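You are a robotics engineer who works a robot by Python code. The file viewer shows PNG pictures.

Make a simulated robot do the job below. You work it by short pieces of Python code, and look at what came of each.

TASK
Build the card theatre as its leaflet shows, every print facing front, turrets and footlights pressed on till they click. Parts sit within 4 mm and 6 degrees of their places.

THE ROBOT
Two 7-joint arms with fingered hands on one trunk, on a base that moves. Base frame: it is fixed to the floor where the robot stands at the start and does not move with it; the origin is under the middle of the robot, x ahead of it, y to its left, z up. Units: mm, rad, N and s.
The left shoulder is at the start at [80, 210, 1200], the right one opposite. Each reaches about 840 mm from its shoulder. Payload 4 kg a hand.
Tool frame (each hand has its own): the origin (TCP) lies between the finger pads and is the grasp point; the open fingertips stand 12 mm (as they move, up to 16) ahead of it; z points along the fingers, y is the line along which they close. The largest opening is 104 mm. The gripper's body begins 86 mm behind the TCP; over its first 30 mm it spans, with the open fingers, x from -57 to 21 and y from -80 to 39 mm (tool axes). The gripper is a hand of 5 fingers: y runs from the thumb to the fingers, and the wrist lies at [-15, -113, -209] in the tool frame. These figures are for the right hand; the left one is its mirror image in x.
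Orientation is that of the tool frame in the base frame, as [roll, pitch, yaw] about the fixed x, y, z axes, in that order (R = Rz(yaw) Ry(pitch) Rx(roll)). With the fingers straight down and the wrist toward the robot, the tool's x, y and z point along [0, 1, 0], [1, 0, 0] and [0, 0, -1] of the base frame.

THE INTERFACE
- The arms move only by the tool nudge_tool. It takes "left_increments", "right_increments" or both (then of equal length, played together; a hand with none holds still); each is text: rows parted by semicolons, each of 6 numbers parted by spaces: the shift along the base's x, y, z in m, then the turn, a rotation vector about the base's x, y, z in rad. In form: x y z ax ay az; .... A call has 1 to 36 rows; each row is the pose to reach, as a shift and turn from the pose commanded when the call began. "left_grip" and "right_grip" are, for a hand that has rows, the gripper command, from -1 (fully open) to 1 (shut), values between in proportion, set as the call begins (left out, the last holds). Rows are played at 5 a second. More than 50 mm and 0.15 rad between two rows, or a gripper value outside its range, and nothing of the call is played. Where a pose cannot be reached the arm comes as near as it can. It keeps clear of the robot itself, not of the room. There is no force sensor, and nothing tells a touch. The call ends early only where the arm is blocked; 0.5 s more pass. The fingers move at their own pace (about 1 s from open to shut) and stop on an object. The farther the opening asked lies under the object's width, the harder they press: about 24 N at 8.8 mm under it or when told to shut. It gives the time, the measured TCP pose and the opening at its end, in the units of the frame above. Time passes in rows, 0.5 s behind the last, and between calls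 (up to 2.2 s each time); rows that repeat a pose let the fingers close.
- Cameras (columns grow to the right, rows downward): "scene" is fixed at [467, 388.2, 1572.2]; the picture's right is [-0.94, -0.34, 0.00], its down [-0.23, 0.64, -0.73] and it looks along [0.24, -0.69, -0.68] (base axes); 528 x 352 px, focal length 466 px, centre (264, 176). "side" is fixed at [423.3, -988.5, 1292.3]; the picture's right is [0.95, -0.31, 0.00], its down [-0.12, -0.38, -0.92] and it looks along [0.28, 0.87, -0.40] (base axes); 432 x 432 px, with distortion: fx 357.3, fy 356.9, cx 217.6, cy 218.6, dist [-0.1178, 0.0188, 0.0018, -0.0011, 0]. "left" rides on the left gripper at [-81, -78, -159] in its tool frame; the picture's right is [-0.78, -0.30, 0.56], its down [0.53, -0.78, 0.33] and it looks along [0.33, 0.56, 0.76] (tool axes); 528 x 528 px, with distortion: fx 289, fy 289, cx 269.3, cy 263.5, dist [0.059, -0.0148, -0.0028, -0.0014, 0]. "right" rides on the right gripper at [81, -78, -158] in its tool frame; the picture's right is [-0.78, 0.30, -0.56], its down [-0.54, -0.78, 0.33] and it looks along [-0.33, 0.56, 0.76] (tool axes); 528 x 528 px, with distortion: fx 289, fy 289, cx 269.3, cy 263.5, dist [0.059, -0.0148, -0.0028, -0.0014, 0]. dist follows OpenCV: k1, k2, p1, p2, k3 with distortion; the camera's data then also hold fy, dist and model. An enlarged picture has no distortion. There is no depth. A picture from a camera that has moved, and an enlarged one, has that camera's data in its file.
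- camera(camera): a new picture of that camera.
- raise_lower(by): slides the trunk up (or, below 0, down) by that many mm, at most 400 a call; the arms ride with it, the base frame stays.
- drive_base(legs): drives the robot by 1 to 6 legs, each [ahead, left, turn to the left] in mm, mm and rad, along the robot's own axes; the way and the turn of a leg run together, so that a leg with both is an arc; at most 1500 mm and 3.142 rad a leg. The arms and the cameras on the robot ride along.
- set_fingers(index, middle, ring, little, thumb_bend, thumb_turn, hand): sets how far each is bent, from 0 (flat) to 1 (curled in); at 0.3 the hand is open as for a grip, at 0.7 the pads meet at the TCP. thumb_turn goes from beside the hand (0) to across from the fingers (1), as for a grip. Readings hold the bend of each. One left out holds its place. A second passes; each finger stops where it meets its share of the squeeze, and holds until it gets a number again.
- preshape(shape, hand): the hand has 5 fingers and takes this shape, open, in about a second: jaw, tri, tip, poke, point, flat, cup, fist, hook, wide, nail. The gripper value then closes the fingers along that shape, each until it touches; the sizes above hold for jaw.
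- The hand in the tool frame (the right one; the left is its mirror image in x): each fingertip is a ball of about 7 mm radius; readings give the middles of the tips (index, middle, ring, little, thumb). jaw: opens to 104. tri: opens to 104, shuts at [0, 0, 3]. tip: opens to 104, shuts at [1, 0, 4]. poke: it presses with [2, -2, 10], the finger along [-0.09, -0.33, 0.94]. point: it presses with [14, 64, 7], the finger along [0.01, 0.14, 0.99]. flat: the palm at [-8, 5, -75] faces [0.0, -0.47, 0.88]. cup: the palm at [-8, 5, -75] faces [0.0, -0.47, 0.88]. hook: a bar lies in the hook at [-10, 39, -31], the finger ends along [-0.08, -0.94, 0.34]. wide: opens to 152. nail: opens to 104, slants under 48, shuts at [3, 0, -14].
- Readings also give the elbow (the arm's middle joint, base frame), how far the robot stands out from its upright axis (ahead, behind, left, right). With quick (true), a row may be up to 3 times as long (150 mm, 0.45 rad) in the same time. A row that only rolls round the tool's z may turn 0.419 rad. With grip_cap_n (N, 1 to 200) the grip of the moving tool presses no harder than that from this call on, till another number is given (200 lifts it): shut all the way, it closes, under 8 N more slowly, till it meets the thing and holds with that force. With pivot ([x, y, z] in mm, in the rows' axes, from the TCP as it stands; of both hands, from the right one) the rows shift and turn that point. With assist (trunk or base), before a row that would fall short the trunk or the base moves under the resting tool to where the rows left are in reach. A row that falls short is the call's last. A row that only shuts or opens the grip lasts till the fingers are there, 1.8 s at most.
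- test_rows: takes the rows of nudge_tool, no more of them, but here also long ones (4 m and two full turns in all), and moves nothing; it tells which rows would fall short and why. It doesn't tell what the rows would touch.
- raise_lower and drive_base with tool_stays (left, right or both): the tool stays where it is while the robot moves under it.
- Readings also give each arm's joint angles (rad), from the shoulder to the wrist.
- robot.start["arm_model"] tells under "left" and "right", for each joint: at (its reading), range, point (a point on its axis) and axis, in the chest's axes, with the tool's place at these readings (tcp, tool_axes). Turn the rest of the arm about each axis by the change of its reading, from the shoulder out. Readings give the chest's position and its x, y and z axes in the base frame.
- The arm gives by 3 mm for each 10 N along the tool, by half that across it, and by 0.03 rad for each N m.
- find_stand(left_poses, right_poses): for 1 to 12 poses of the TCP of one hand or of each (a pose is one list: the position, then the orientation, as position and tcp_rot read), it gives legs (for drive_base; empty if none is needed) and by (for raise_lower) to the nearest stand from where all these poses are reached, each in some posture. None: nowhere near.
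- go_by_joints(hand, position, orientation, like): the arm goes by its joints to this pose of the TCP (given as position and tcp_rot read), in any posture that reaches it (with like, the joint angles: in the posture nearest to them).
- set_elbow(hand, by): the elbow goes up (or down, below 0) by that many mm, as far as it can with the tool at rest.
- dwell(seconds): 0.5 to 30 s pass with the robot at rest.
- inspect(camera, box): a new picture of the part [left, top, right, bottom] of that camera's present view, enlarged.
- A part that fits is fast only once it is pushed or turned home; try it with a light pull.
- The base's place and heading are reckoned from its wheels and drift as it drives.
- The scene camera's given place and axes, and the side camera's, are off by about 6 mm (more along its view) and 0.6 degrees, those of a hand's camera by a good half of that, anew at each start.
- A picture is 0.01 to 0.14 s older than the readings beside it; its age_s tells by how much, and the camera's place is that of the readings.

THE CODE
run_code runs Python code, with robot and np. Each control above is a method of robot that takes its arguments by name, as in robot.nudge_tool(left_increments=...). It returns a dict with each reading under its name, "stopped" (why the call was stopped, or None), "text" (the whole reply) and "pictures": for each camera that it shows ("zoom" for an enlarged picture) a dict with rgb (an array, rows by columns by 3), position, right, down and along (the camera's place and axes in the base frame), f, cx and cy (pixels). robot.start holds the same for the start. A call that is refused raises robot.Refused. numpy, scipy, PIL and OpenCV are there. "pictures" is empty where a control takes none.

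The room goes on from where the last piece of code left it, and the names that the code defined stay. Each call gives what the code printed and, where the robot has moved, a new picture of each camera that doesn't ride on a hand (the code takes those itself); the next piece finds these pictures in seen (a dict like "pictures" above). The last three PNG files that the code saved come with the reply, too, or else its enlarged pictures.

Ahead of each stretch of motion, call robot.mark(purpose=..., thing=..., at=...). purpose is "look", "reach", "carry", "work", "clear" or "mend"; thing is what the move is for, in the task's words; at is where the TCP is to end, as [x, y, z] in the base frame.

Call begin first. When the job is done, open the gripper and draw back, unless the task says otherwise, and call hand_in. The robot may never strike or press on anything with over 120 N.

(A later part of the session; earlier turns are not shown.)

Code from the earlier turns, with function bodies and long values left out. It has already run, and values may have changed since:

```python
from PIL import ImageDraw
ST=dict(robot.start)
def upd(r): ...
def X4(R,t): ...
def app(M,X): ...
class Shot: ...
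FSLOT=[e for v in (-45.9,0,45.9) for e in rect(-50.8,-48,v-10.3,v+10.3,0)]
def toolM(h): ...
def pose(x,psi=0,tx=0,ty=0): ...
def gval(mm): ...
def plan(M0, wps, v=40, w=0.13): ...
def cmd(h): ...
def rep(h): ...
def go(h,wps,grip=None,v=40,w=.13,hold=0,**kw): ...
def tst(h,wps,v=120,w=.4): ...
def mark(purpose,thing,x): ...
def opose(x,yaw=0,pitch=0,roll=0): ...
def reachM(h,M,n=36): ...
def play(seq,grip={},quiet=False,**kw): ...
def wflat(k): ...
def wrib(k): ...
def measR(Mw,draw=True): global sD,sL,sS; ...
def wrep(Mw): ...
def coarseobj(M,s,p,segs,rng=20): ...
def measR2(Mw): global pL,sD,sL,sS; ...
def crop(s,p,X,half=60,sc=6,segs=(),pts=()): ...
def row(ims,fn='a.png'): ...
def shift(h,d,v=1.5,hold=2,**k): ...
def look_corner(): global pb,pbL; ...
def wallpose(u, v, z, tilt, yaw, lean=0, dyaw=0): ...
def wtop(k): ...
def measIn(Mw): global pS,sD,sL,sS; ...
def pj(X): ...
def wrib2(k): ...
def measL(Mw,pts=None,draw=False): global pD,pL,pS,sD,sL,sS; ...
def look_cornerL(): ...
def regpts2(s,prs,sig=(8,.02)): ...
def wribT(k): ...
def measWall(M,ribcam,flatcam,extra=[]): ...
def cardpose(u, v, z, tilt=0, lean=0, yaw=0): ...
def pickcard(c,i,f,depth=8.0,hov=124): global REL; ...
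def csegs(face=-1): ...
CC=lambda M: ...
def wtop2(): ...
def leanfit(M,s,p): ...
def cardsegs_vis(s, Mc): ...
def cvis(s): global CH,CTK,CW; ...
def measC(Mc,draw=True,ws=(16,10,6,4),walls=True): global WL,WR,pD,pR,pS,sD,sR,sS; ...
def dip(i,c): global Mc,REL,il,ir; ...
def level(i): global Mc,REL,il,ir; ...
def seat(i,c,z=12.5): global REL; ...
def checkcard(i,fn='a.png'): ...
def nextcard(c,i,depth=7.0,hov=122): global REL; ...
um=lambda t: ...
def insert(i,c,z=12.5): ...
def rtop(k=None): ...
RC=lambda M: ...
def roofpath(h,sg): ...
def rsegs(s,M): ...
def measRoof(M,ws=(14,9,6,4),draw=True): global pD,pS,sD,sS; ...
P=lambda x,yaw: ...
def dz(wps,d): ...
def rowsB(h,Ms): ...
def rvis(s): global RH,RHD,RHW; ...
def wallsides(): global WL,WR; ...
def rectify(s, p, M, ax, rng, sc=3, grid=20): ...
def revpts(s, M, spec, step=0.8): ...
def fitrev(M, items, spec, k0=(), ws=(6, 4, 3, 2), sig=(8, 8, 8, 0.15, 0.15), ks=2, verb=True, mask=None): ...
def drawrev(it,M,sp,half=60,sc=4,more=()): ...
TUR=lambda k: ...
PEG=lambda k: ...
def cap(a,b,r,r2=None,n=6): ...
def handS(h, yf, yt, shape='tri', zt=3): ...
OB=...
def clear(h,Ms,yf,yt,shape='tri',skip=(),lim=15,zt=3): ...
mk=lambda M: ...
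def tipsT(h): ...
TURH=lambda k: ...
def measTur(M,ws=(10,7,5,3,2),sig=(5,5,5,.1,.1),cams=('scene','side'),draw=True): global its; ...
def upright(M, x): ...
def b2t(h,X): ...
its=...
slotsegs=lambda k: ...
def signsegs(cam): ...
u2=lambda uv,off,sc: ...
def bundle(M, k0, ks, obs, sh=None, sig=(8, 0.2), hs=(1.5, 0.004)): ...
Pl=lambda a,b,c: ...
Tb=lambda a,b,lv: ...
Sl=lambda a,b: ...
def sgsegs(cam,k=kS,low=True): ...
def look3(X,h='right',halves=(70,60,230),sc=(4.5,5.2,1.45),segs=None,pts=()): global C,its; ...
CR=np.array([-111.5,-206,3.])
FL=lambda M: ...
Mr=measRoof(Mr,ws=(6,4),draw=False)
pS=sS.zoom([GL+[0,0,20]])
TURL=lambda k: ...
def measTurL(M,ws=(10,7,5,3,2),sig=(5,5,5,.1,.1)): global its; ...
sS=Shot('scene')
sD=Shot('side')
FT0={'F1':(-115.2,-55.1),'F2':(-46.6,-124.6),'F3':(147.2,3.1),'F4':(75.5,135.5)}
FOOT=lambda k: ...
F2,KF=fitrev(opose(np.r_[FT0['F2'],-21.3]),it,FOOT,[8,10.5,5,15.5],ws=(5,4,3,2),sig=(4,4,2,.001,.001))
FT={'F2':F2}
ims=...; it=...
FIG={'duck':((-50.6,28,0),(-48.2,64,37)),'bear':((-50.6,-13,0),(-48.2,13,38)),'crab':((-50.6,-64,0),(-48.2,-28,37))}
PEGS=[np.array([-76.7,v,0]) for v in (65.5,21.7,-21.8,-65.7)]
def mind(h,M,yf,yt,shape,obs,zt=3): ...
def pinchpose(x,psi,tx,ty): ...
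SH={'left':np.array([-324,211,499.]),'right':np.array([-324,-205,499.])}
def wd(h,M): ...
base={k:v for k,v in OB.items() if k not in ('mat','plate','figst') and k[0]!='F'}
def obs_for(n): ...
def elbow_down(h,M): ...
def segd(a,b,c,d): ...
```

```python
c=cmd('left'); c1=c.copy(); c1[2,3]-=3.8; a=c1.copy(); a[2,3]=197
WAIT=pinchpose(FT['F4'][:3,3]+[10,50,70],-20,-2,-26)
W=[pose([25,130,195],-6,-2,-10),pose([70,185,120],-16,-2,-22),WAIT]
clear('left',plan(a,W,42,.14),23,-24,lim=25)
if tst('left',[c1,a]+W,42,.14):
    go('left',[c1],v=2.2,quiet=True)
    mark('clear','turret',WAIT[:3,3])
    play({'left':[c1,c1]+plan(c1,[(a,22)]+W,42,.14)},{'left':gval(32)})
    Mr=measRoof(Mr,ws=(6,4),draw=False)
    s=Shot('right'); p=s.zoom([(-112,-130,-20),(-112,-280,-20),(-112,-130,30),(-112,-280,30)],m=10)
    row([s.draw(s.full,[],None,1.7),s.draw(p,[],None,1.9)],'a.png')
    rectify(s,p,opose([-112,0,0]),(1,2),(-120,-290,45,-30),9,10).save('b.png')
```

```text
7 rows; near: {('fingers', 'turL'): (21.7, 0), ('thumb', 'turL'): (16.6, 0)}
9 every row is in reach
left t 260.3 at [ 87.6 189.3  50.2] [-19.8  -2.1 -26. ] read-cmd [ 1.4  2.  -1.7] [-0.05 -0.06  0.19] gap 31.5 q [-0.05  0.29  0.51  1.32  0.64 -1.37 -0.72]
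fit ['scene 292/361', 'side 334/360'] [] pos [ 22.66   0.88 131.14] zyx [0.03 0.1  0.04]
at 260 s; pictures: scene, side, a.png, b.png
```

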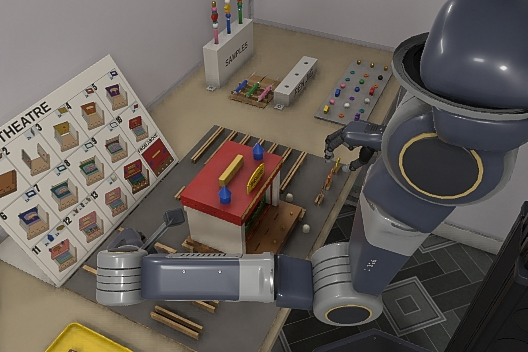

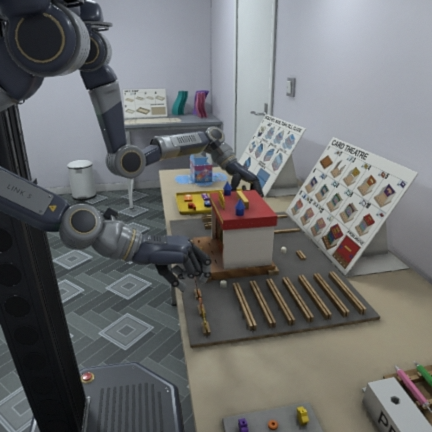

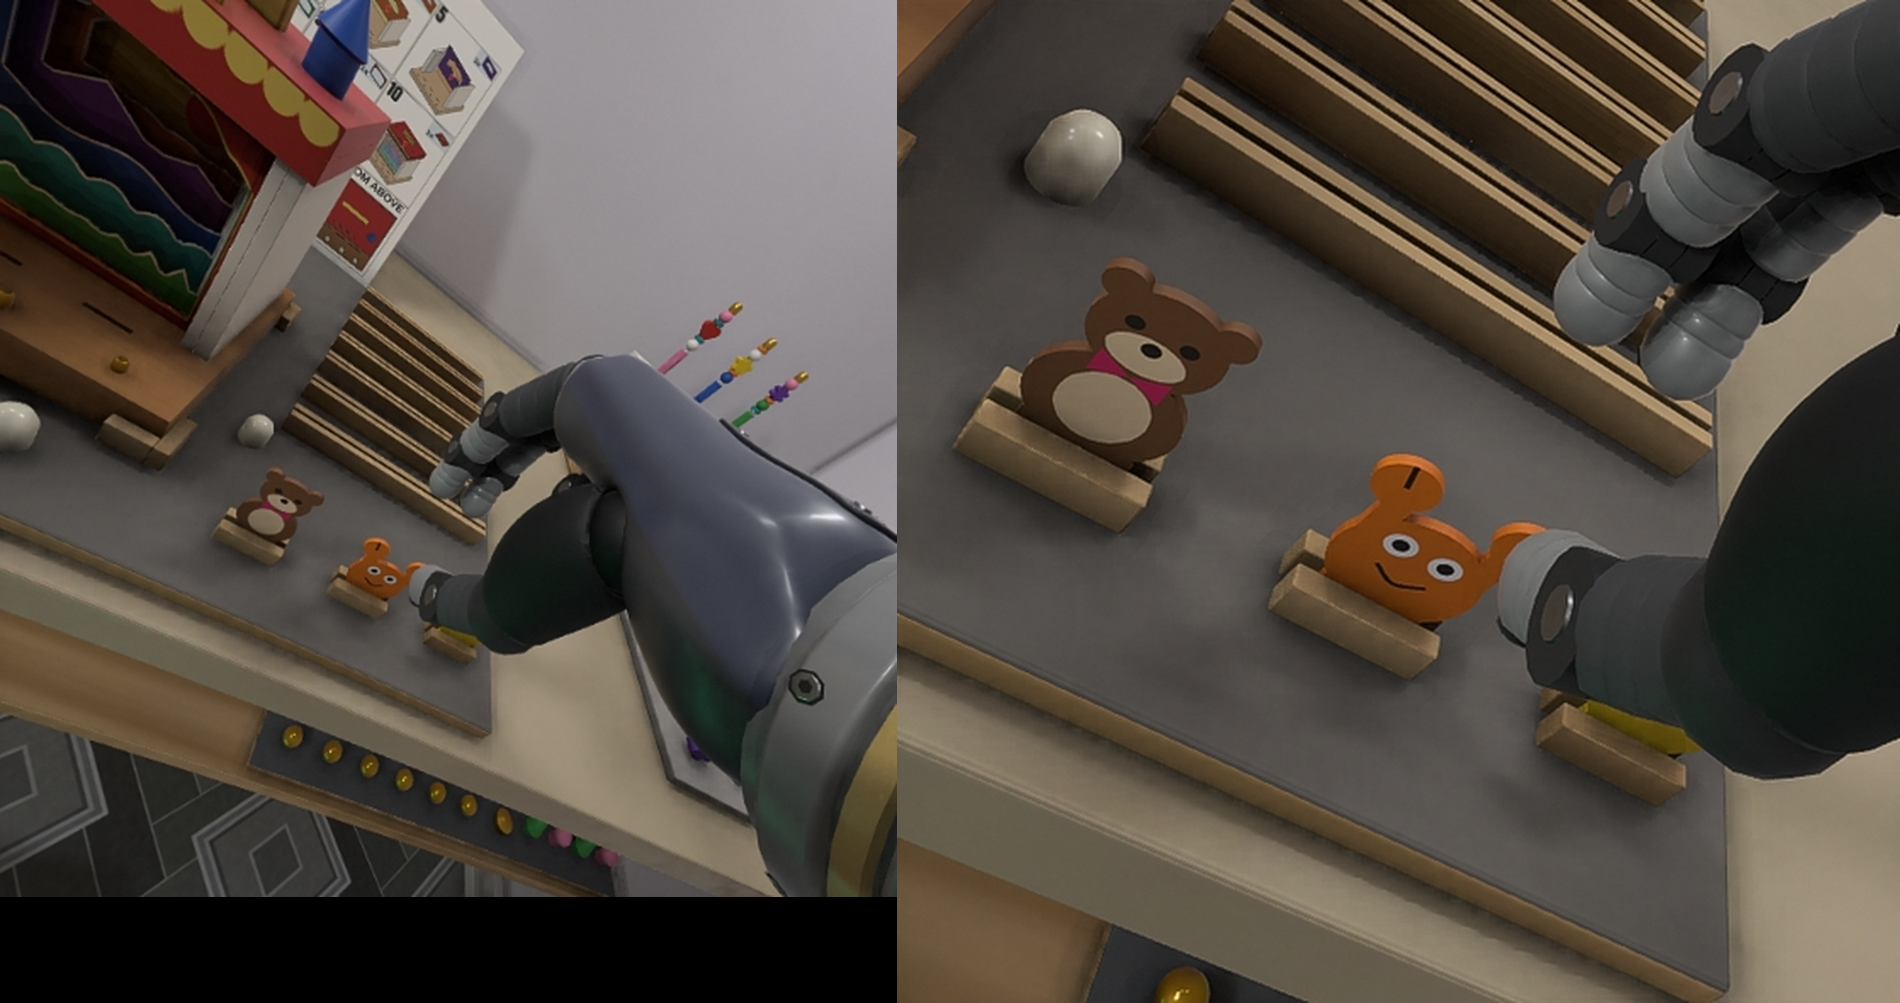

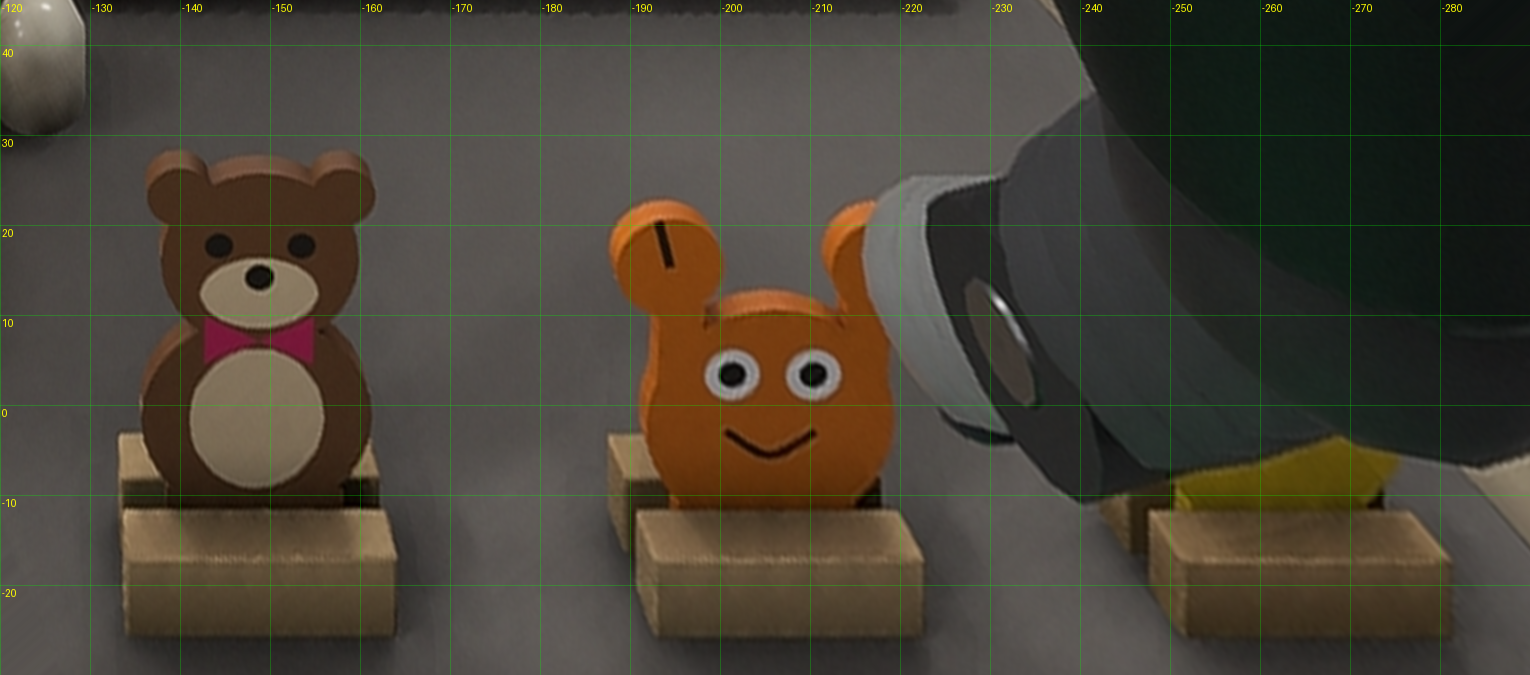

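```python
mark('reach','crab figure',CR)
print(ST['right_bend'],np.array(ST['right_fingertips']))
r=upd(robot.set_fingers(index=0.48,middle=0.48,thumb_bend=0.79,hand='right'))
print(r['stopped'],ST['right_shape'],ST['right_bend'],ST['right_finger_gap']); print(np.array(ST['right_fingertips']))
sD=Shot('side'); Mt=toolM('right'); tp=list(tipsT('right')[[0,1,4]]); pD=sD.zoom([app(Mt,(0,0,-30))]); s=Shot('right'); p=s.zoom(tp,m=40)
row([sD.draw(pD,[],None,2.2,tp),s.draw(p,[],None,1.8,tp)])
```

```text
[0.59, 0.59, 0.95, 0.96, 0.61, 1.0] [[  9.5  20.9   4.3]
 [ -9.8  21.3   4.2]
 [-24.8  -7.6 -55.9]
 [-35.7  -8.2 -61.7]
 [ -0.4 -21.7   2.7]]
None fingers [0.48, 0.48, 0.95, 0.96, 0.79, 1.0] 12.9
[[  5.8  35.2   3.5]
 [-11.1  35.5   3.7]
 [-24.8  -7.6 -55.9]
 [-35.7  -8.2 -61.7]
 [  4.4   9.   -4.6]]
at 262 s; pictures: scene, side, a.png
```

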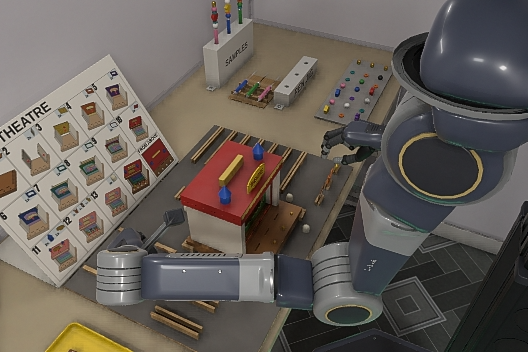

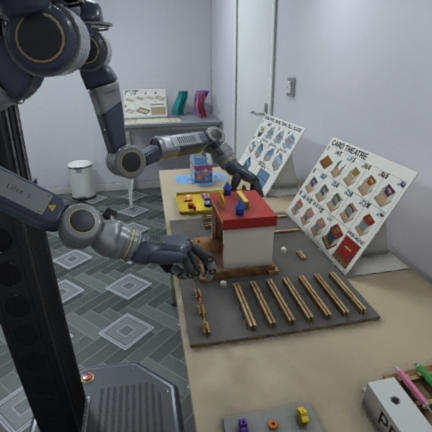

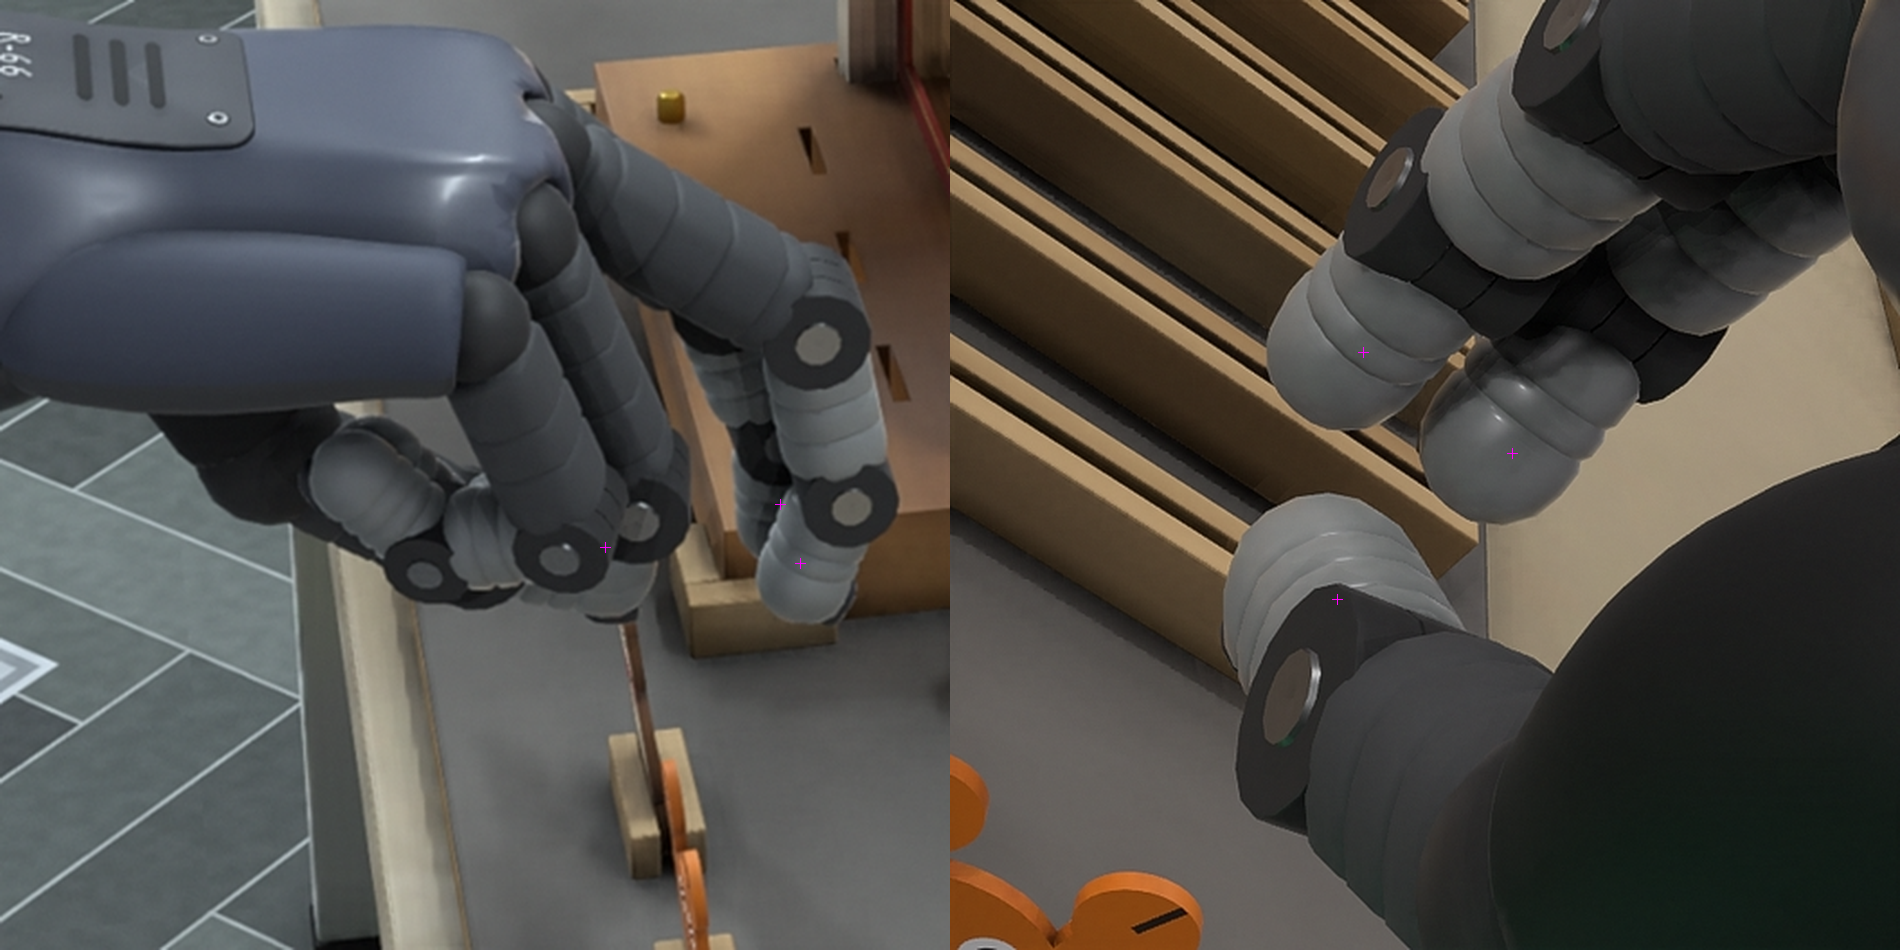

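```python
upd(robot.set_fingers(index=0.56,middle=0.56,thumb_bend=0.68,hand='right')); print(np.array(ST['right_fingertips']))
PT=np.array([-2.65,7.6,1.3])
def figpose(x,psi=0,tx=-24): return pose(x,psi,tx)@X4(np.eye(3),-PT)
OFF=np.array([0.8,-0.5,1.3]); CR=np.array([-111.2,-206.8,4.])
print(cmd('right')[:3,3],figpose(CR+OFF)[:3,3])
go('right',[figpose(CR+OFF+[-1,0,28]),(figpose(CR+OFF),12)],v=20,hold=1)
def lookfig(X,h='right'):
    global sS,sD,s,pS,pD,p
    tp=list(tipsT(h)[[0,1,4]]); sS=Shot('scene'); sD=Shot('side'); s=Shot(h); pS=sS.zoom([X]); pD=sD.zoom([X]); p=s.zoom([X])
    row([crop(sS,pS,X,90,3.5,pts=tp)[0],crop(sD,pD,X,100,3.2,pts=tp)[0],crop(s,p,X,260,1.3,pts=tp)[0]])
lookfig(CR)
```

```text
[[  6.2  26.6   4.4]
 [-11.   27.    3.7]
 [-24.8  -7.6 -55.9]
 [-35.7  -8.2 -61.7]
 [  0.9 -10.1   3.1]]
[-127.5 -206.    59. ] [-117.872 -204.65     3.396]
right t 264.6 at [-117.6 -204.4    3.6] [  0.1 -23.8   0.1] read-cmd [0.3 0.2 0.2] [0.12 0.2  0.14] gap 20.9 q [ 0.1  -0.82  0.04  1.76 -0.79  0.18  0.75]
at 265 s; pictures: scene, side, a.png
```

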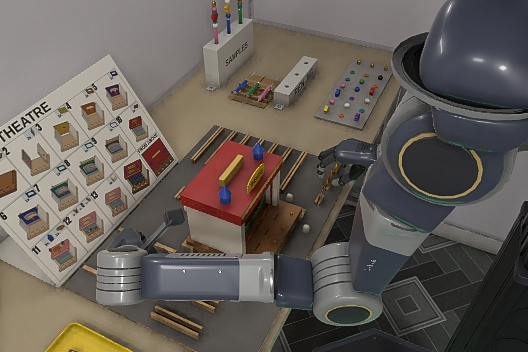

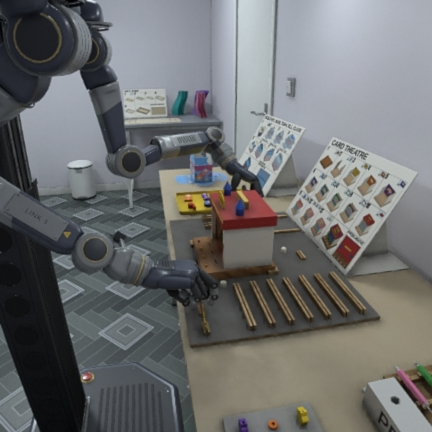

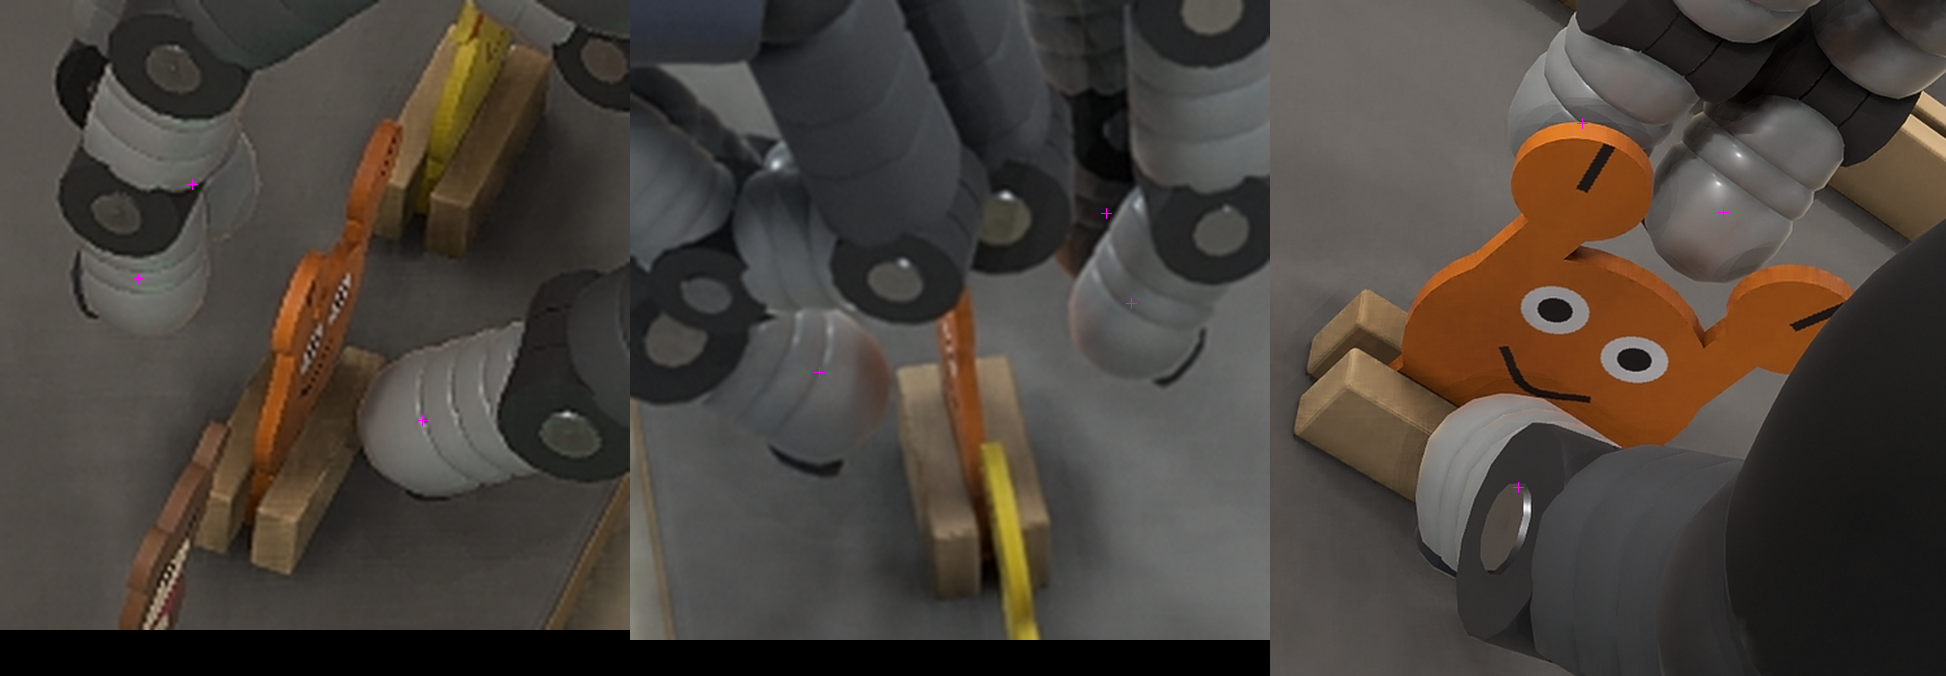

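```python
r=upd(robot.set_fingers(index=0.70,middle=0.65,thumb_bend=0.76,hand='right'))
print(r['stopped'],ST['right_bend'],ST['right_finger_gap']); t=np.array(ST['right_fingertips']); print(t[[0,1,4]]); rep('right'); print(tipsT('right')[[0,1,4]].round(1))
lookfig(CR)
```

```text
None [0.61, 0.64, 0.95, 0.96, 0.77, 1.0] 1.9
[[  7.2  17.    5.1]
 [-10.3  15.2   3.4]
 [  1.6   3.4  -1.3]]
right t 265.8 at [-117.8 -204.4    3.7] [  0.1 -23.8   0.1] read-cmd [0.1 0.3 0.3] [0.12 0.2  0.14] gap 1.9 q [ 0.09 -0.82  0.04  1.76 -0.79  0.18  0.75]
[[-100.4 -197.2    5.9]
 [-102.6 -214.6    6.7]
 [-115.3 -202.8    6.2]]
at 266 s; pictures: scene, side, a.png
```

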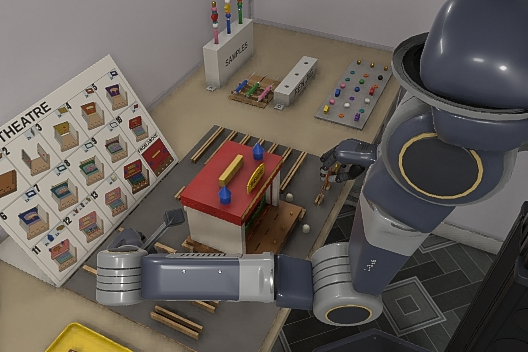

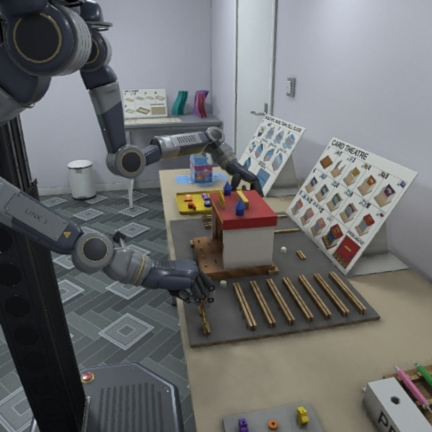

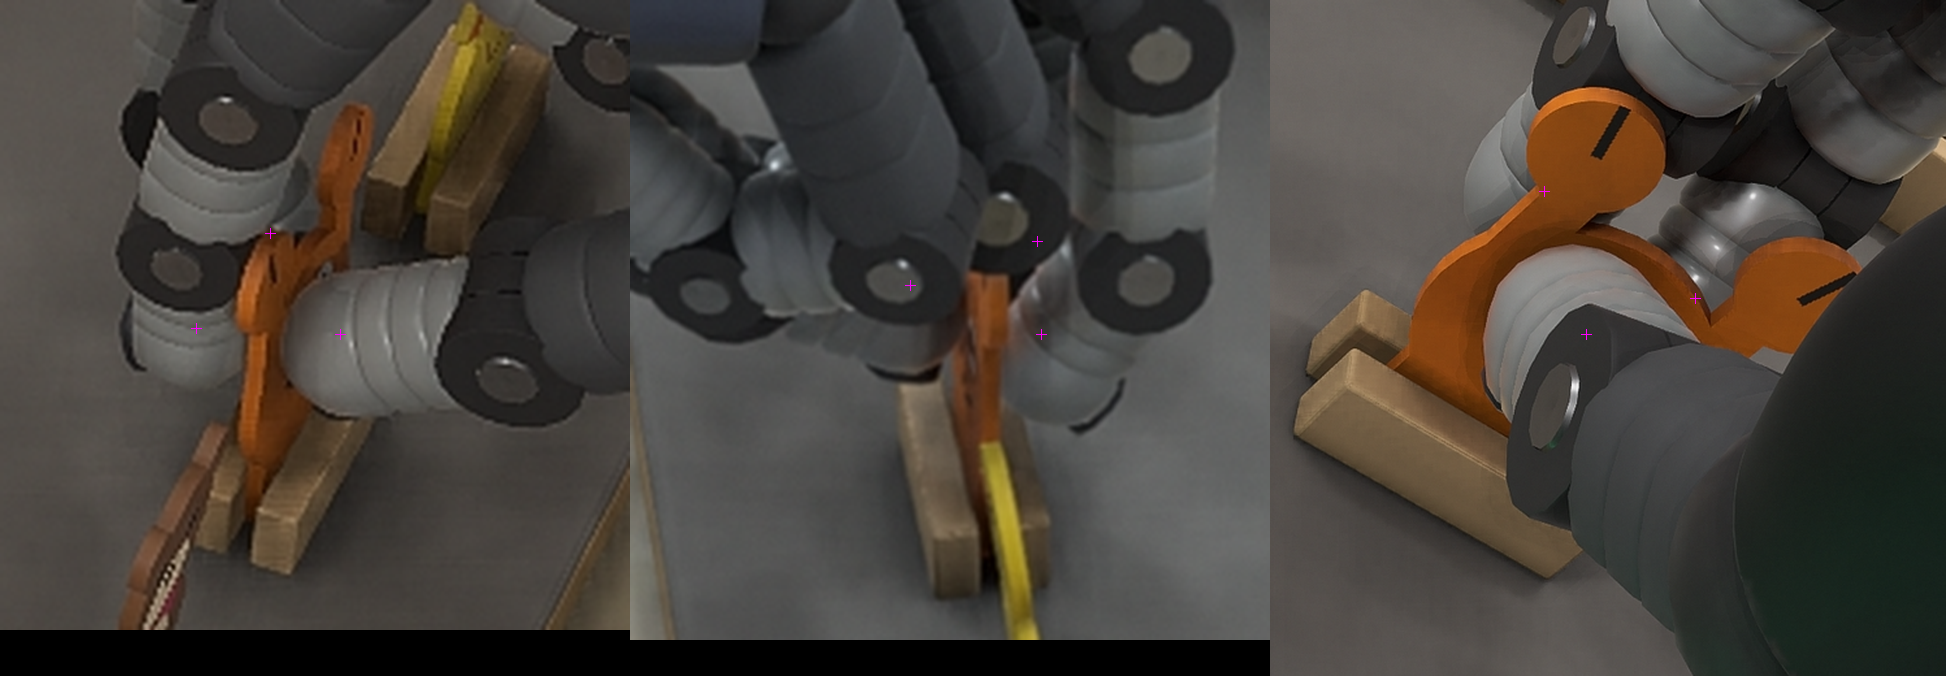

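```python
PT=np.array([-2.4,10,1.4]); c=cmd('right'); x0=app(c,PT); print(x0)
OB['figst']=((-116,-275,-20),(-109,-135,28))
SLC=np.array([-49.4,-45.9,0])
W=[(figpose(x0+[-1.5,0,16]),8),figpose(x0+[0,5,58]),figpose([-95,-130,68]),figpose([-72,-60,50]),(figpose(SLC+OFF+[-3,0,38]),20),(figpose(SLC+OFF+[0,0,33]),8)]
Ms=plan(c,W,36,.14); clear('right',Ms[4:]+[figpose(SLC+[0,0,z]) for z in (25,15)],16,3.4,'tri',lim=20,zt=-1.3)
if tst('right',W,36,.14):
    mark('carry','crab figure',SLC+[-9,2,14]); go('right',W,v=36,w=.14,hold=1)
    print(np.array(ST['right_fingertips'])[[0,1,4]])
    look3(SLC+[0,0,15],'right',(110,100,260),(2.9,3.2,1.3))
```

```text
[-108.167 -207.05     6.185]
9 rows; near: {('fingers', 'wallR'): (13.1, 4), ('fingers', 'roof'): (6.1, 6), ('fingers', 'house'): (2.1, 6), ('curled', 'roof'): (13.4, 6), ('curled', 'wallR'): (15.8, 6), ('palm', 'roof'): (14.4, 6), ('fingers', 'plate'): (8.1, 8), ('thumb', 'plate'): (7.3, 8), ('palm', 'wallR'): (19.8, 8)}
11 every row is in reach
right t 269.2 at [-60.5 -43.   32.4] [  0. -24.   0.] read-cmd [-2.2  1.   0.9] [ 0.01 -0.03  0.02] gap 1.0 q [ 0.25 -0.62 -0.64  1.71 -1.51 -0.42  1.31]
[[  6.   15.6   6.1]
 [-10.3  14.8   4.1]
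 [  1.    1.6  -1. ]]
at 269 s; pictures: scene, side, a.png
```

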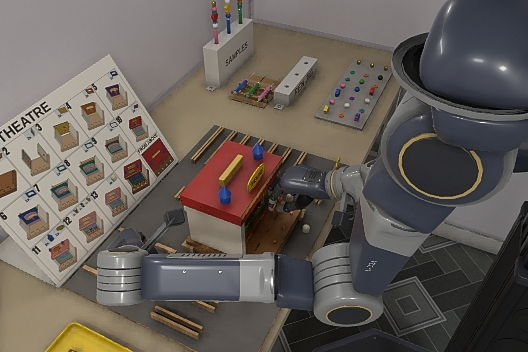

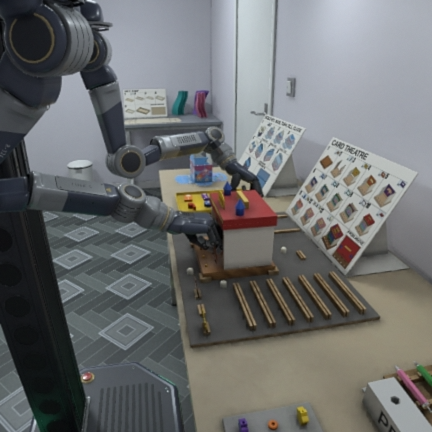

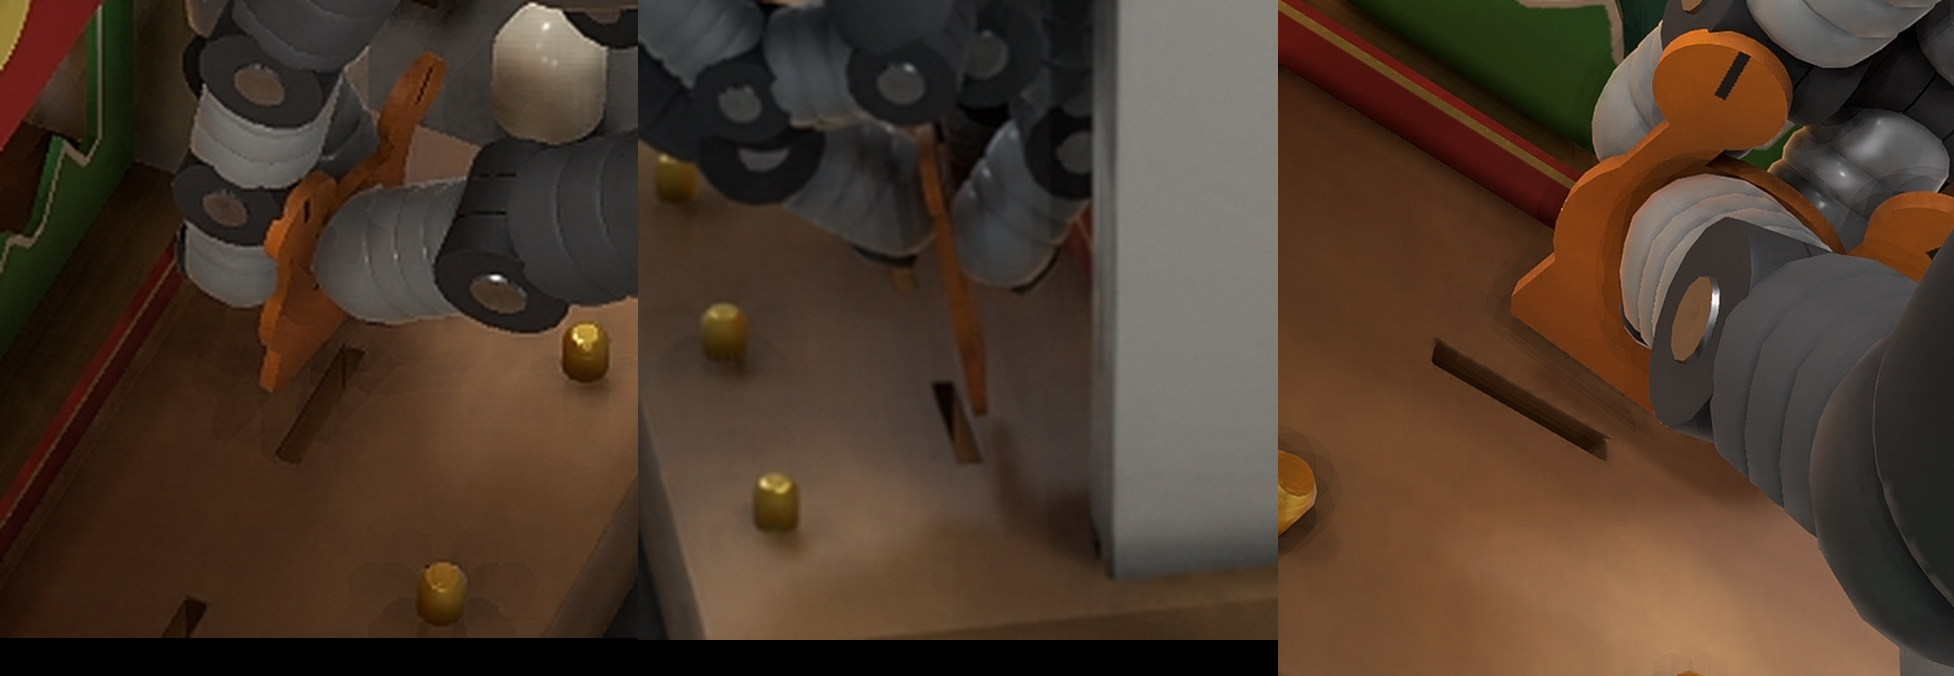

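```python
(sS,pS),(sD,pD),(s,p)=its
print(np.round(FSLOT,2) if np.ndim(FSLOT)<4 else len(FSLOT))
CC=[crop(sS,pS,SLC+[0,0,20],80,6),crop(sD,pD,SLC+[0,0,18],70,7)]
row([c[0] for c in CC],'a.png')
ph=s.zoom([SLC+[0,0,22]],mn=120); CC.append(crop(s,ph,SLC+[0,0,20],264,2.4)); CC[2][0].save('b.png'); s.draw(s.full,[],'c.png',2)
```

```text
[[[-50.8 -56.2   0. ]
  [-48.  -56.2   0. ]]

 [[-48.  -56.2   0. ]
  [-48.  -35.6   0. ]]

 [[-48.  -35.6   0. ]
  [-50.8 -35.6   0. ]]

 [[-50.8 -35.6   0. ]
  [-50.8 -56.2   0. ]]

 [[-50.8 -10.3   0. ]
  [-48.  -10.3   0. ]]

 [[-48.  -10.3   0. ]
  [-48.   10.3   0. ]]

 [[-48.   10.3   0. ]
  [-50.8  10.3   0. ]]

 [[-50.8  10.3   0. ]
  [-50.8 -10.3   0. ]]

 [[-50.8  35.6   0. ]
  [-48.   35.6   0. ]]

 [[-48.   35.6   0. ]
  [-48.   56.2   0. ]]

 [[-48.   56.2   0. ]
  [-50.8  56.2   0. ]]

 [[-50.8  56.2   0. ]
  [-50.8  35.6   0. ]]]
at 269 s; pictures: a.png, b.png, c.png
```

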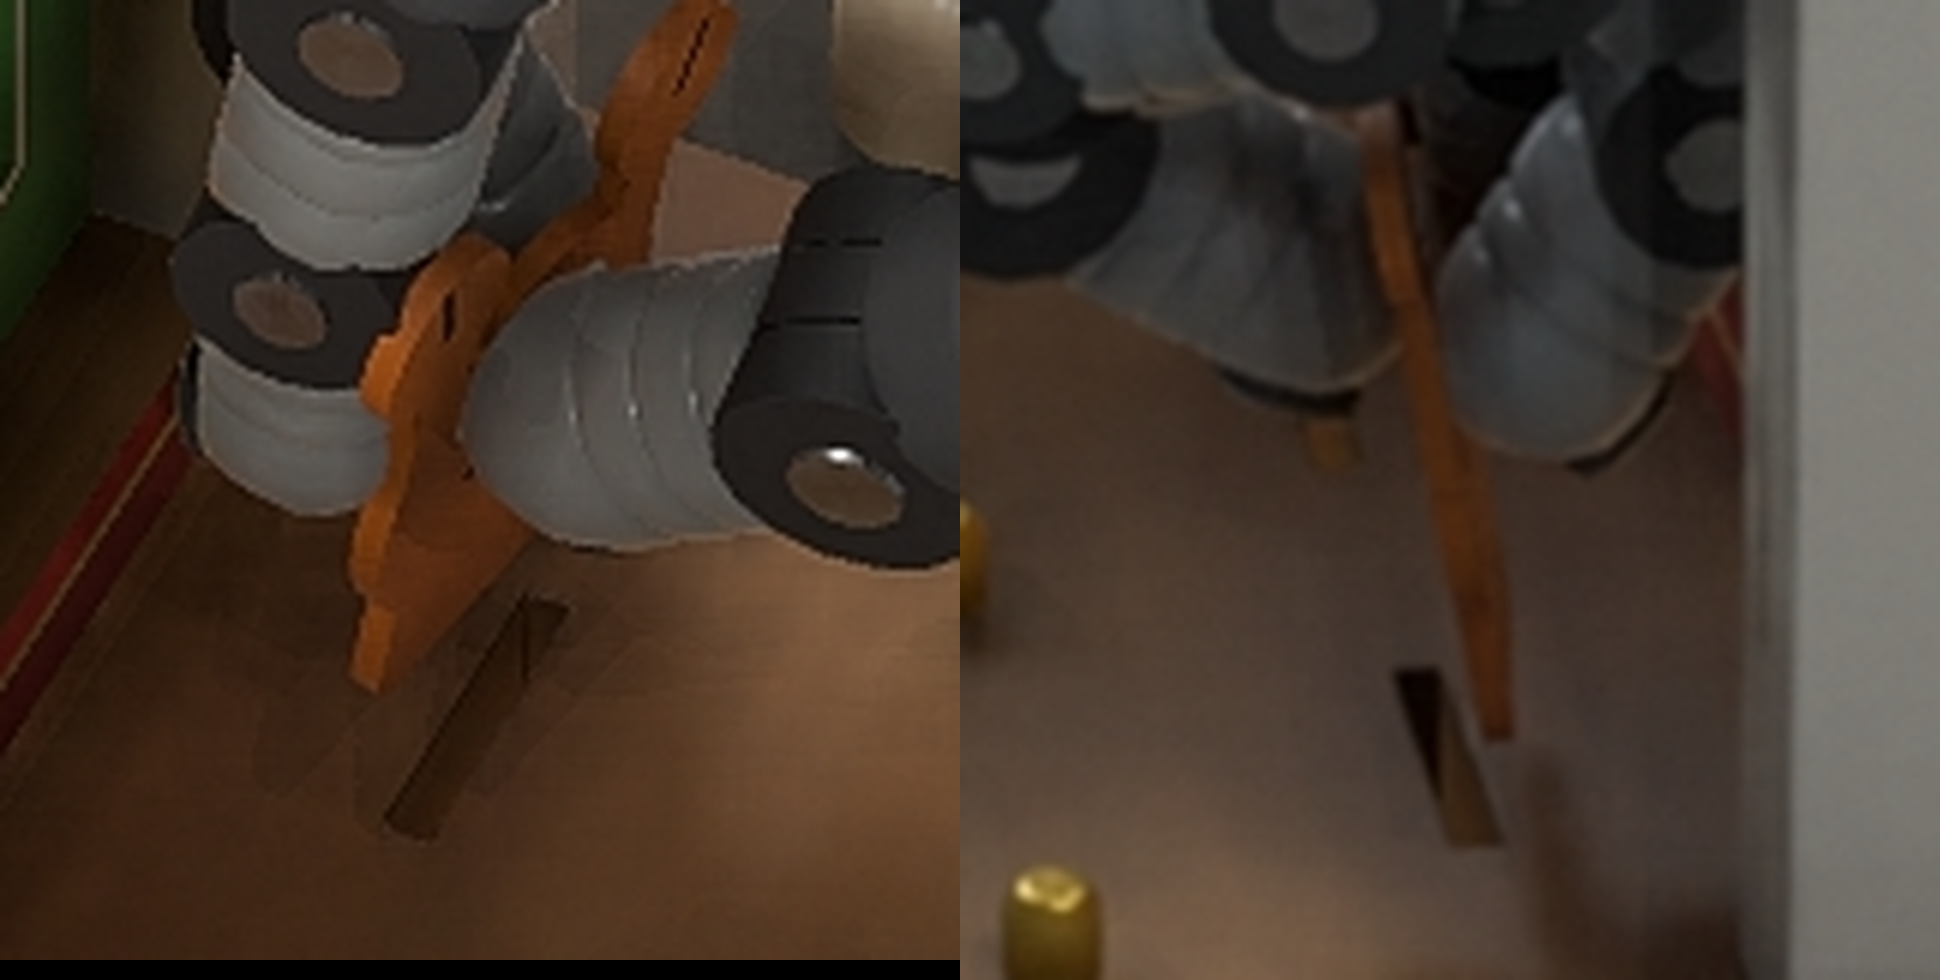

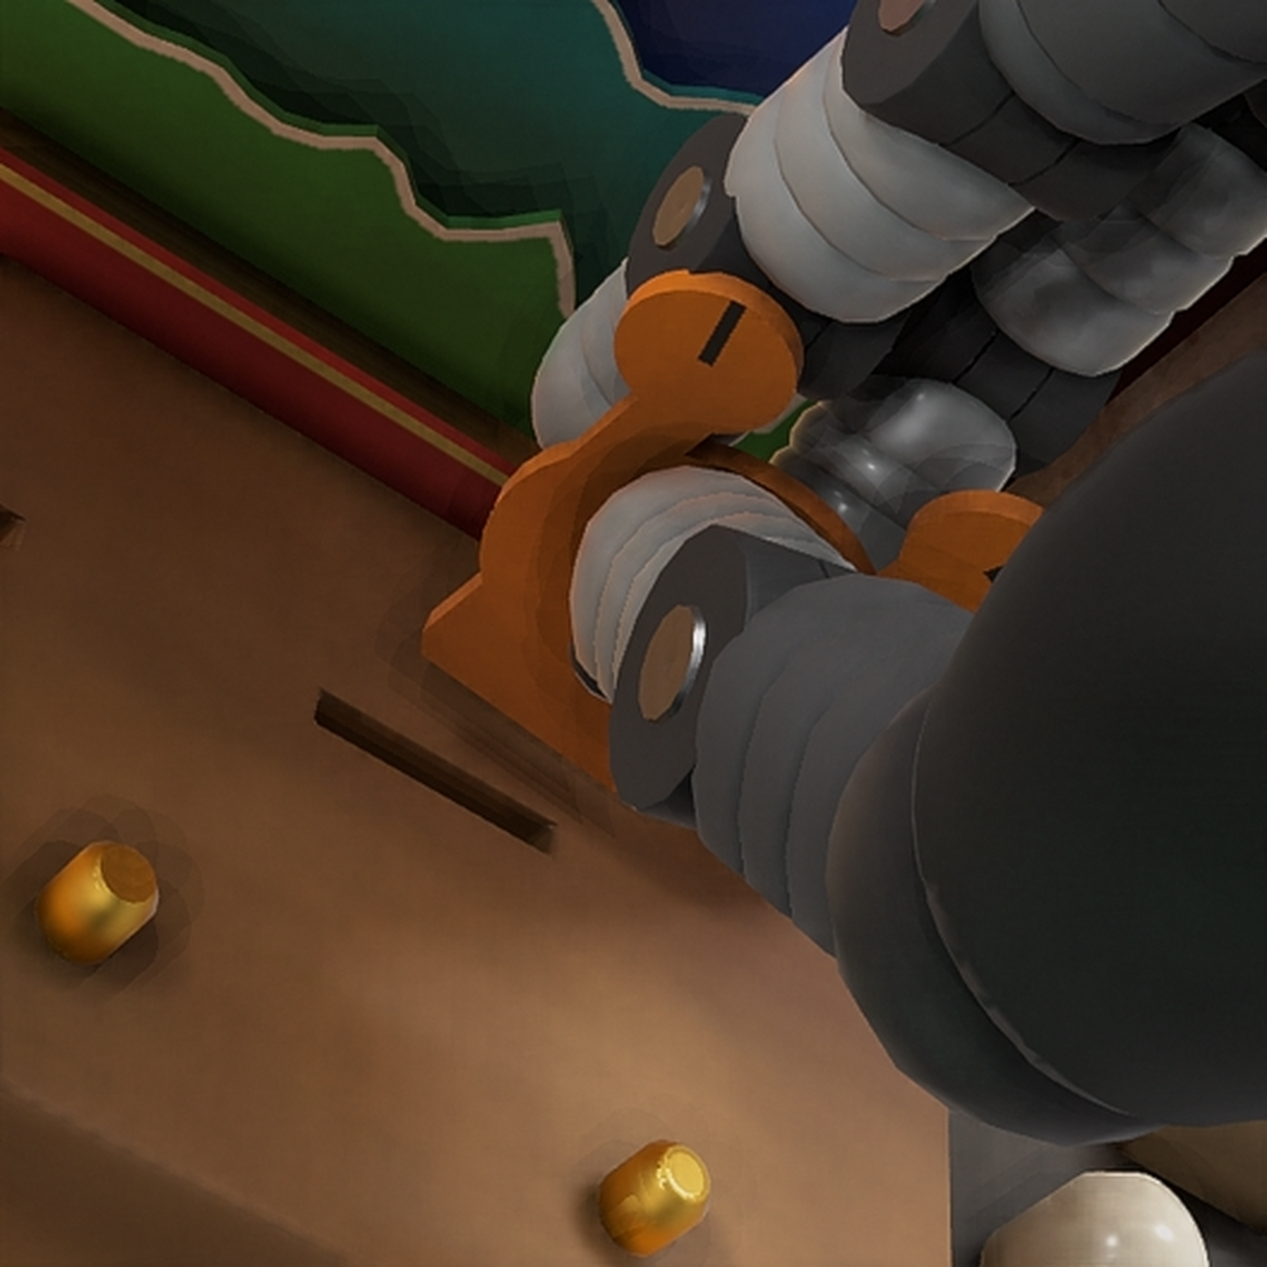

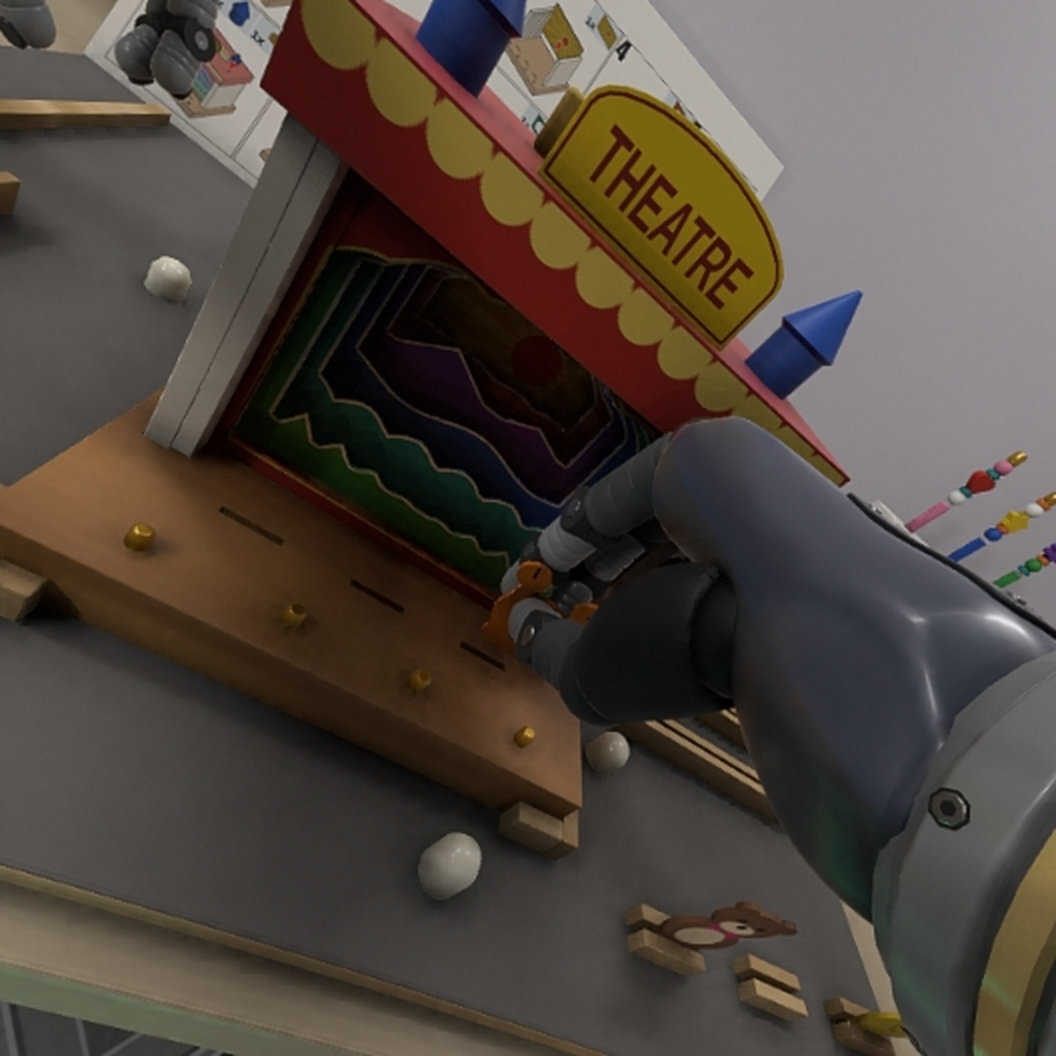

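```python
s=Shot('right'); A=(sS,CC[0][1],6,0); B=(sD,CC[1][1],7,960); Hh=(s,CC[2][1],2.4,0)
# k: t,tw,h1,a,b,a2,b2,ye, slot u,v,hw,hl
S2=lambda a,b:(lambda k:(k[8]+a*k[10],k[9]+b*k[11],0))
obs=[A+('o',f,uv) for f,uv in [(lambda k:(-k[0],k[1],0),(377,694)),(lambda k:(k[0],k[1],0),(349,679)),(lambda k:(-k[0],k[1],k[2]),(392,606)),(lambda k:(-k[0],k[3],k[4]),(447,335)),(lambda k:(-k[0],k[5],k[6]),(452,293)),(lambda k:(-k[0],-k[3],k[4]),(675,93)),(lambda k:(-k[0],-k[5],k[6]),(707,21))]]
obs+=[B+('o',f,uv) for f,uv in [(lambda k:(-k[0],-k[1],0),(1485,742)),(lambda k:(k[0],-k[1],0),(1515,740))]]
obs+=[Hh+('o',f,uv) for f,uv in [(lambda k:(-k[0],k[1],0),(422,653)),(lambda k:(k[0],k[1],0),(423,629)),(lambda k:(-k[0],k[1],k[2]),(481,586)),(lambda k:(-k[0],k[3],k[4]),(705,363)),(lambda k:(-k[0],k[5],k[6]),(738,304)),(lambda k:(-k[0],-k[3],k[4]),(987,575)),(lambda k:(-k[0],k[7],0),(613,790))]]
obs+=[A+('w',f,uv) for f,uv in [(S2(1,1),(383,824)),(S2(-1,1),(432,839)),(S2(1,-1),(524,593)),(S2(-1,-1),(572,607))]]
obs+=[B+('w',f,uv) for f,uv in [(S2(-1,1),(1394,668)),(S2(1,1),(1440,666)),(S2(-1,-1),(1452,846)),(S2(1,-1),(1502,845))]]
obs+=[Hh+('w',f,uv) for f,uv in [(S2(1,1),(320,688)),(S2(-1,1),(314,721)),(S2(1,-1),(556,824)),(S2(-1,-1),(550,854))]]
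Mc,kC=bundle(opose(SLC+[2,0,7],-5,-7,0),[1,9.8,7,11.4,36.6,12.6,41.8,-7,-49.4,-45.9,1.4,10.3],np.array([.1,.5,3,.4,1.5,.4,1.5,5,.5,.5,.2,.3]),obs,s,hs=(2,.005))
def drawhand(q,pp,h,M,P,sc=2):
    im=q.draw(pp,[],None,sc); dr=ImageDraw.Draw(im)
    for k,S in P.items():
        for c in S:
            X=app(M,c[:3]); u,v=q.pr(pp,X)*sc; r=c[3]*pp['f']/np.linalg.norm(X-q.M[:3,3])*sc; dr.ellipse([u-r,v-r,u+r,v+r],outline=(0,255,0))
    return im
Mt=toolM('right'); P=handS('right',15,1.6,'tri',-1); P={k:P[k] for k in ('fingers','palm')}
pS2=sS.zoom([app(Mt,(0,10,-55))]); pD2=sD.zoom([app(Mt,(0,10,-55))])
row([drawhand(sS,pS2,'right',Mt,P,2),drawhand(sD,pD2,'right',Mt,P,2)],'a.png'); row([sS.draw(pS2,[],None,2),sD.draw(pD2,[],None,2)],'b.png')
```

```text
pos [-47.02 -48.15   7.4 ] zyx [-9.72 -9.74 -1.31] k [  0.93   9.47   8.85  11.59  38.18  12.97  43.64  -8.23 -49.57 -45.65   1.47  10.37] cam [ 0.1  0.8 -0.2] 
res [0.9 1.2 2.6 0.9 0.8 0.6 0.8 1.5 0.8 4.8 3.7 2.4 1.2 0.2 1.5 2.  1.  2.4 0.6 0.7 1.2 0.5 1.4 1.  1.8 0.7 1.4 1. ]
at 269 s; pictures: a.png, b.png
```

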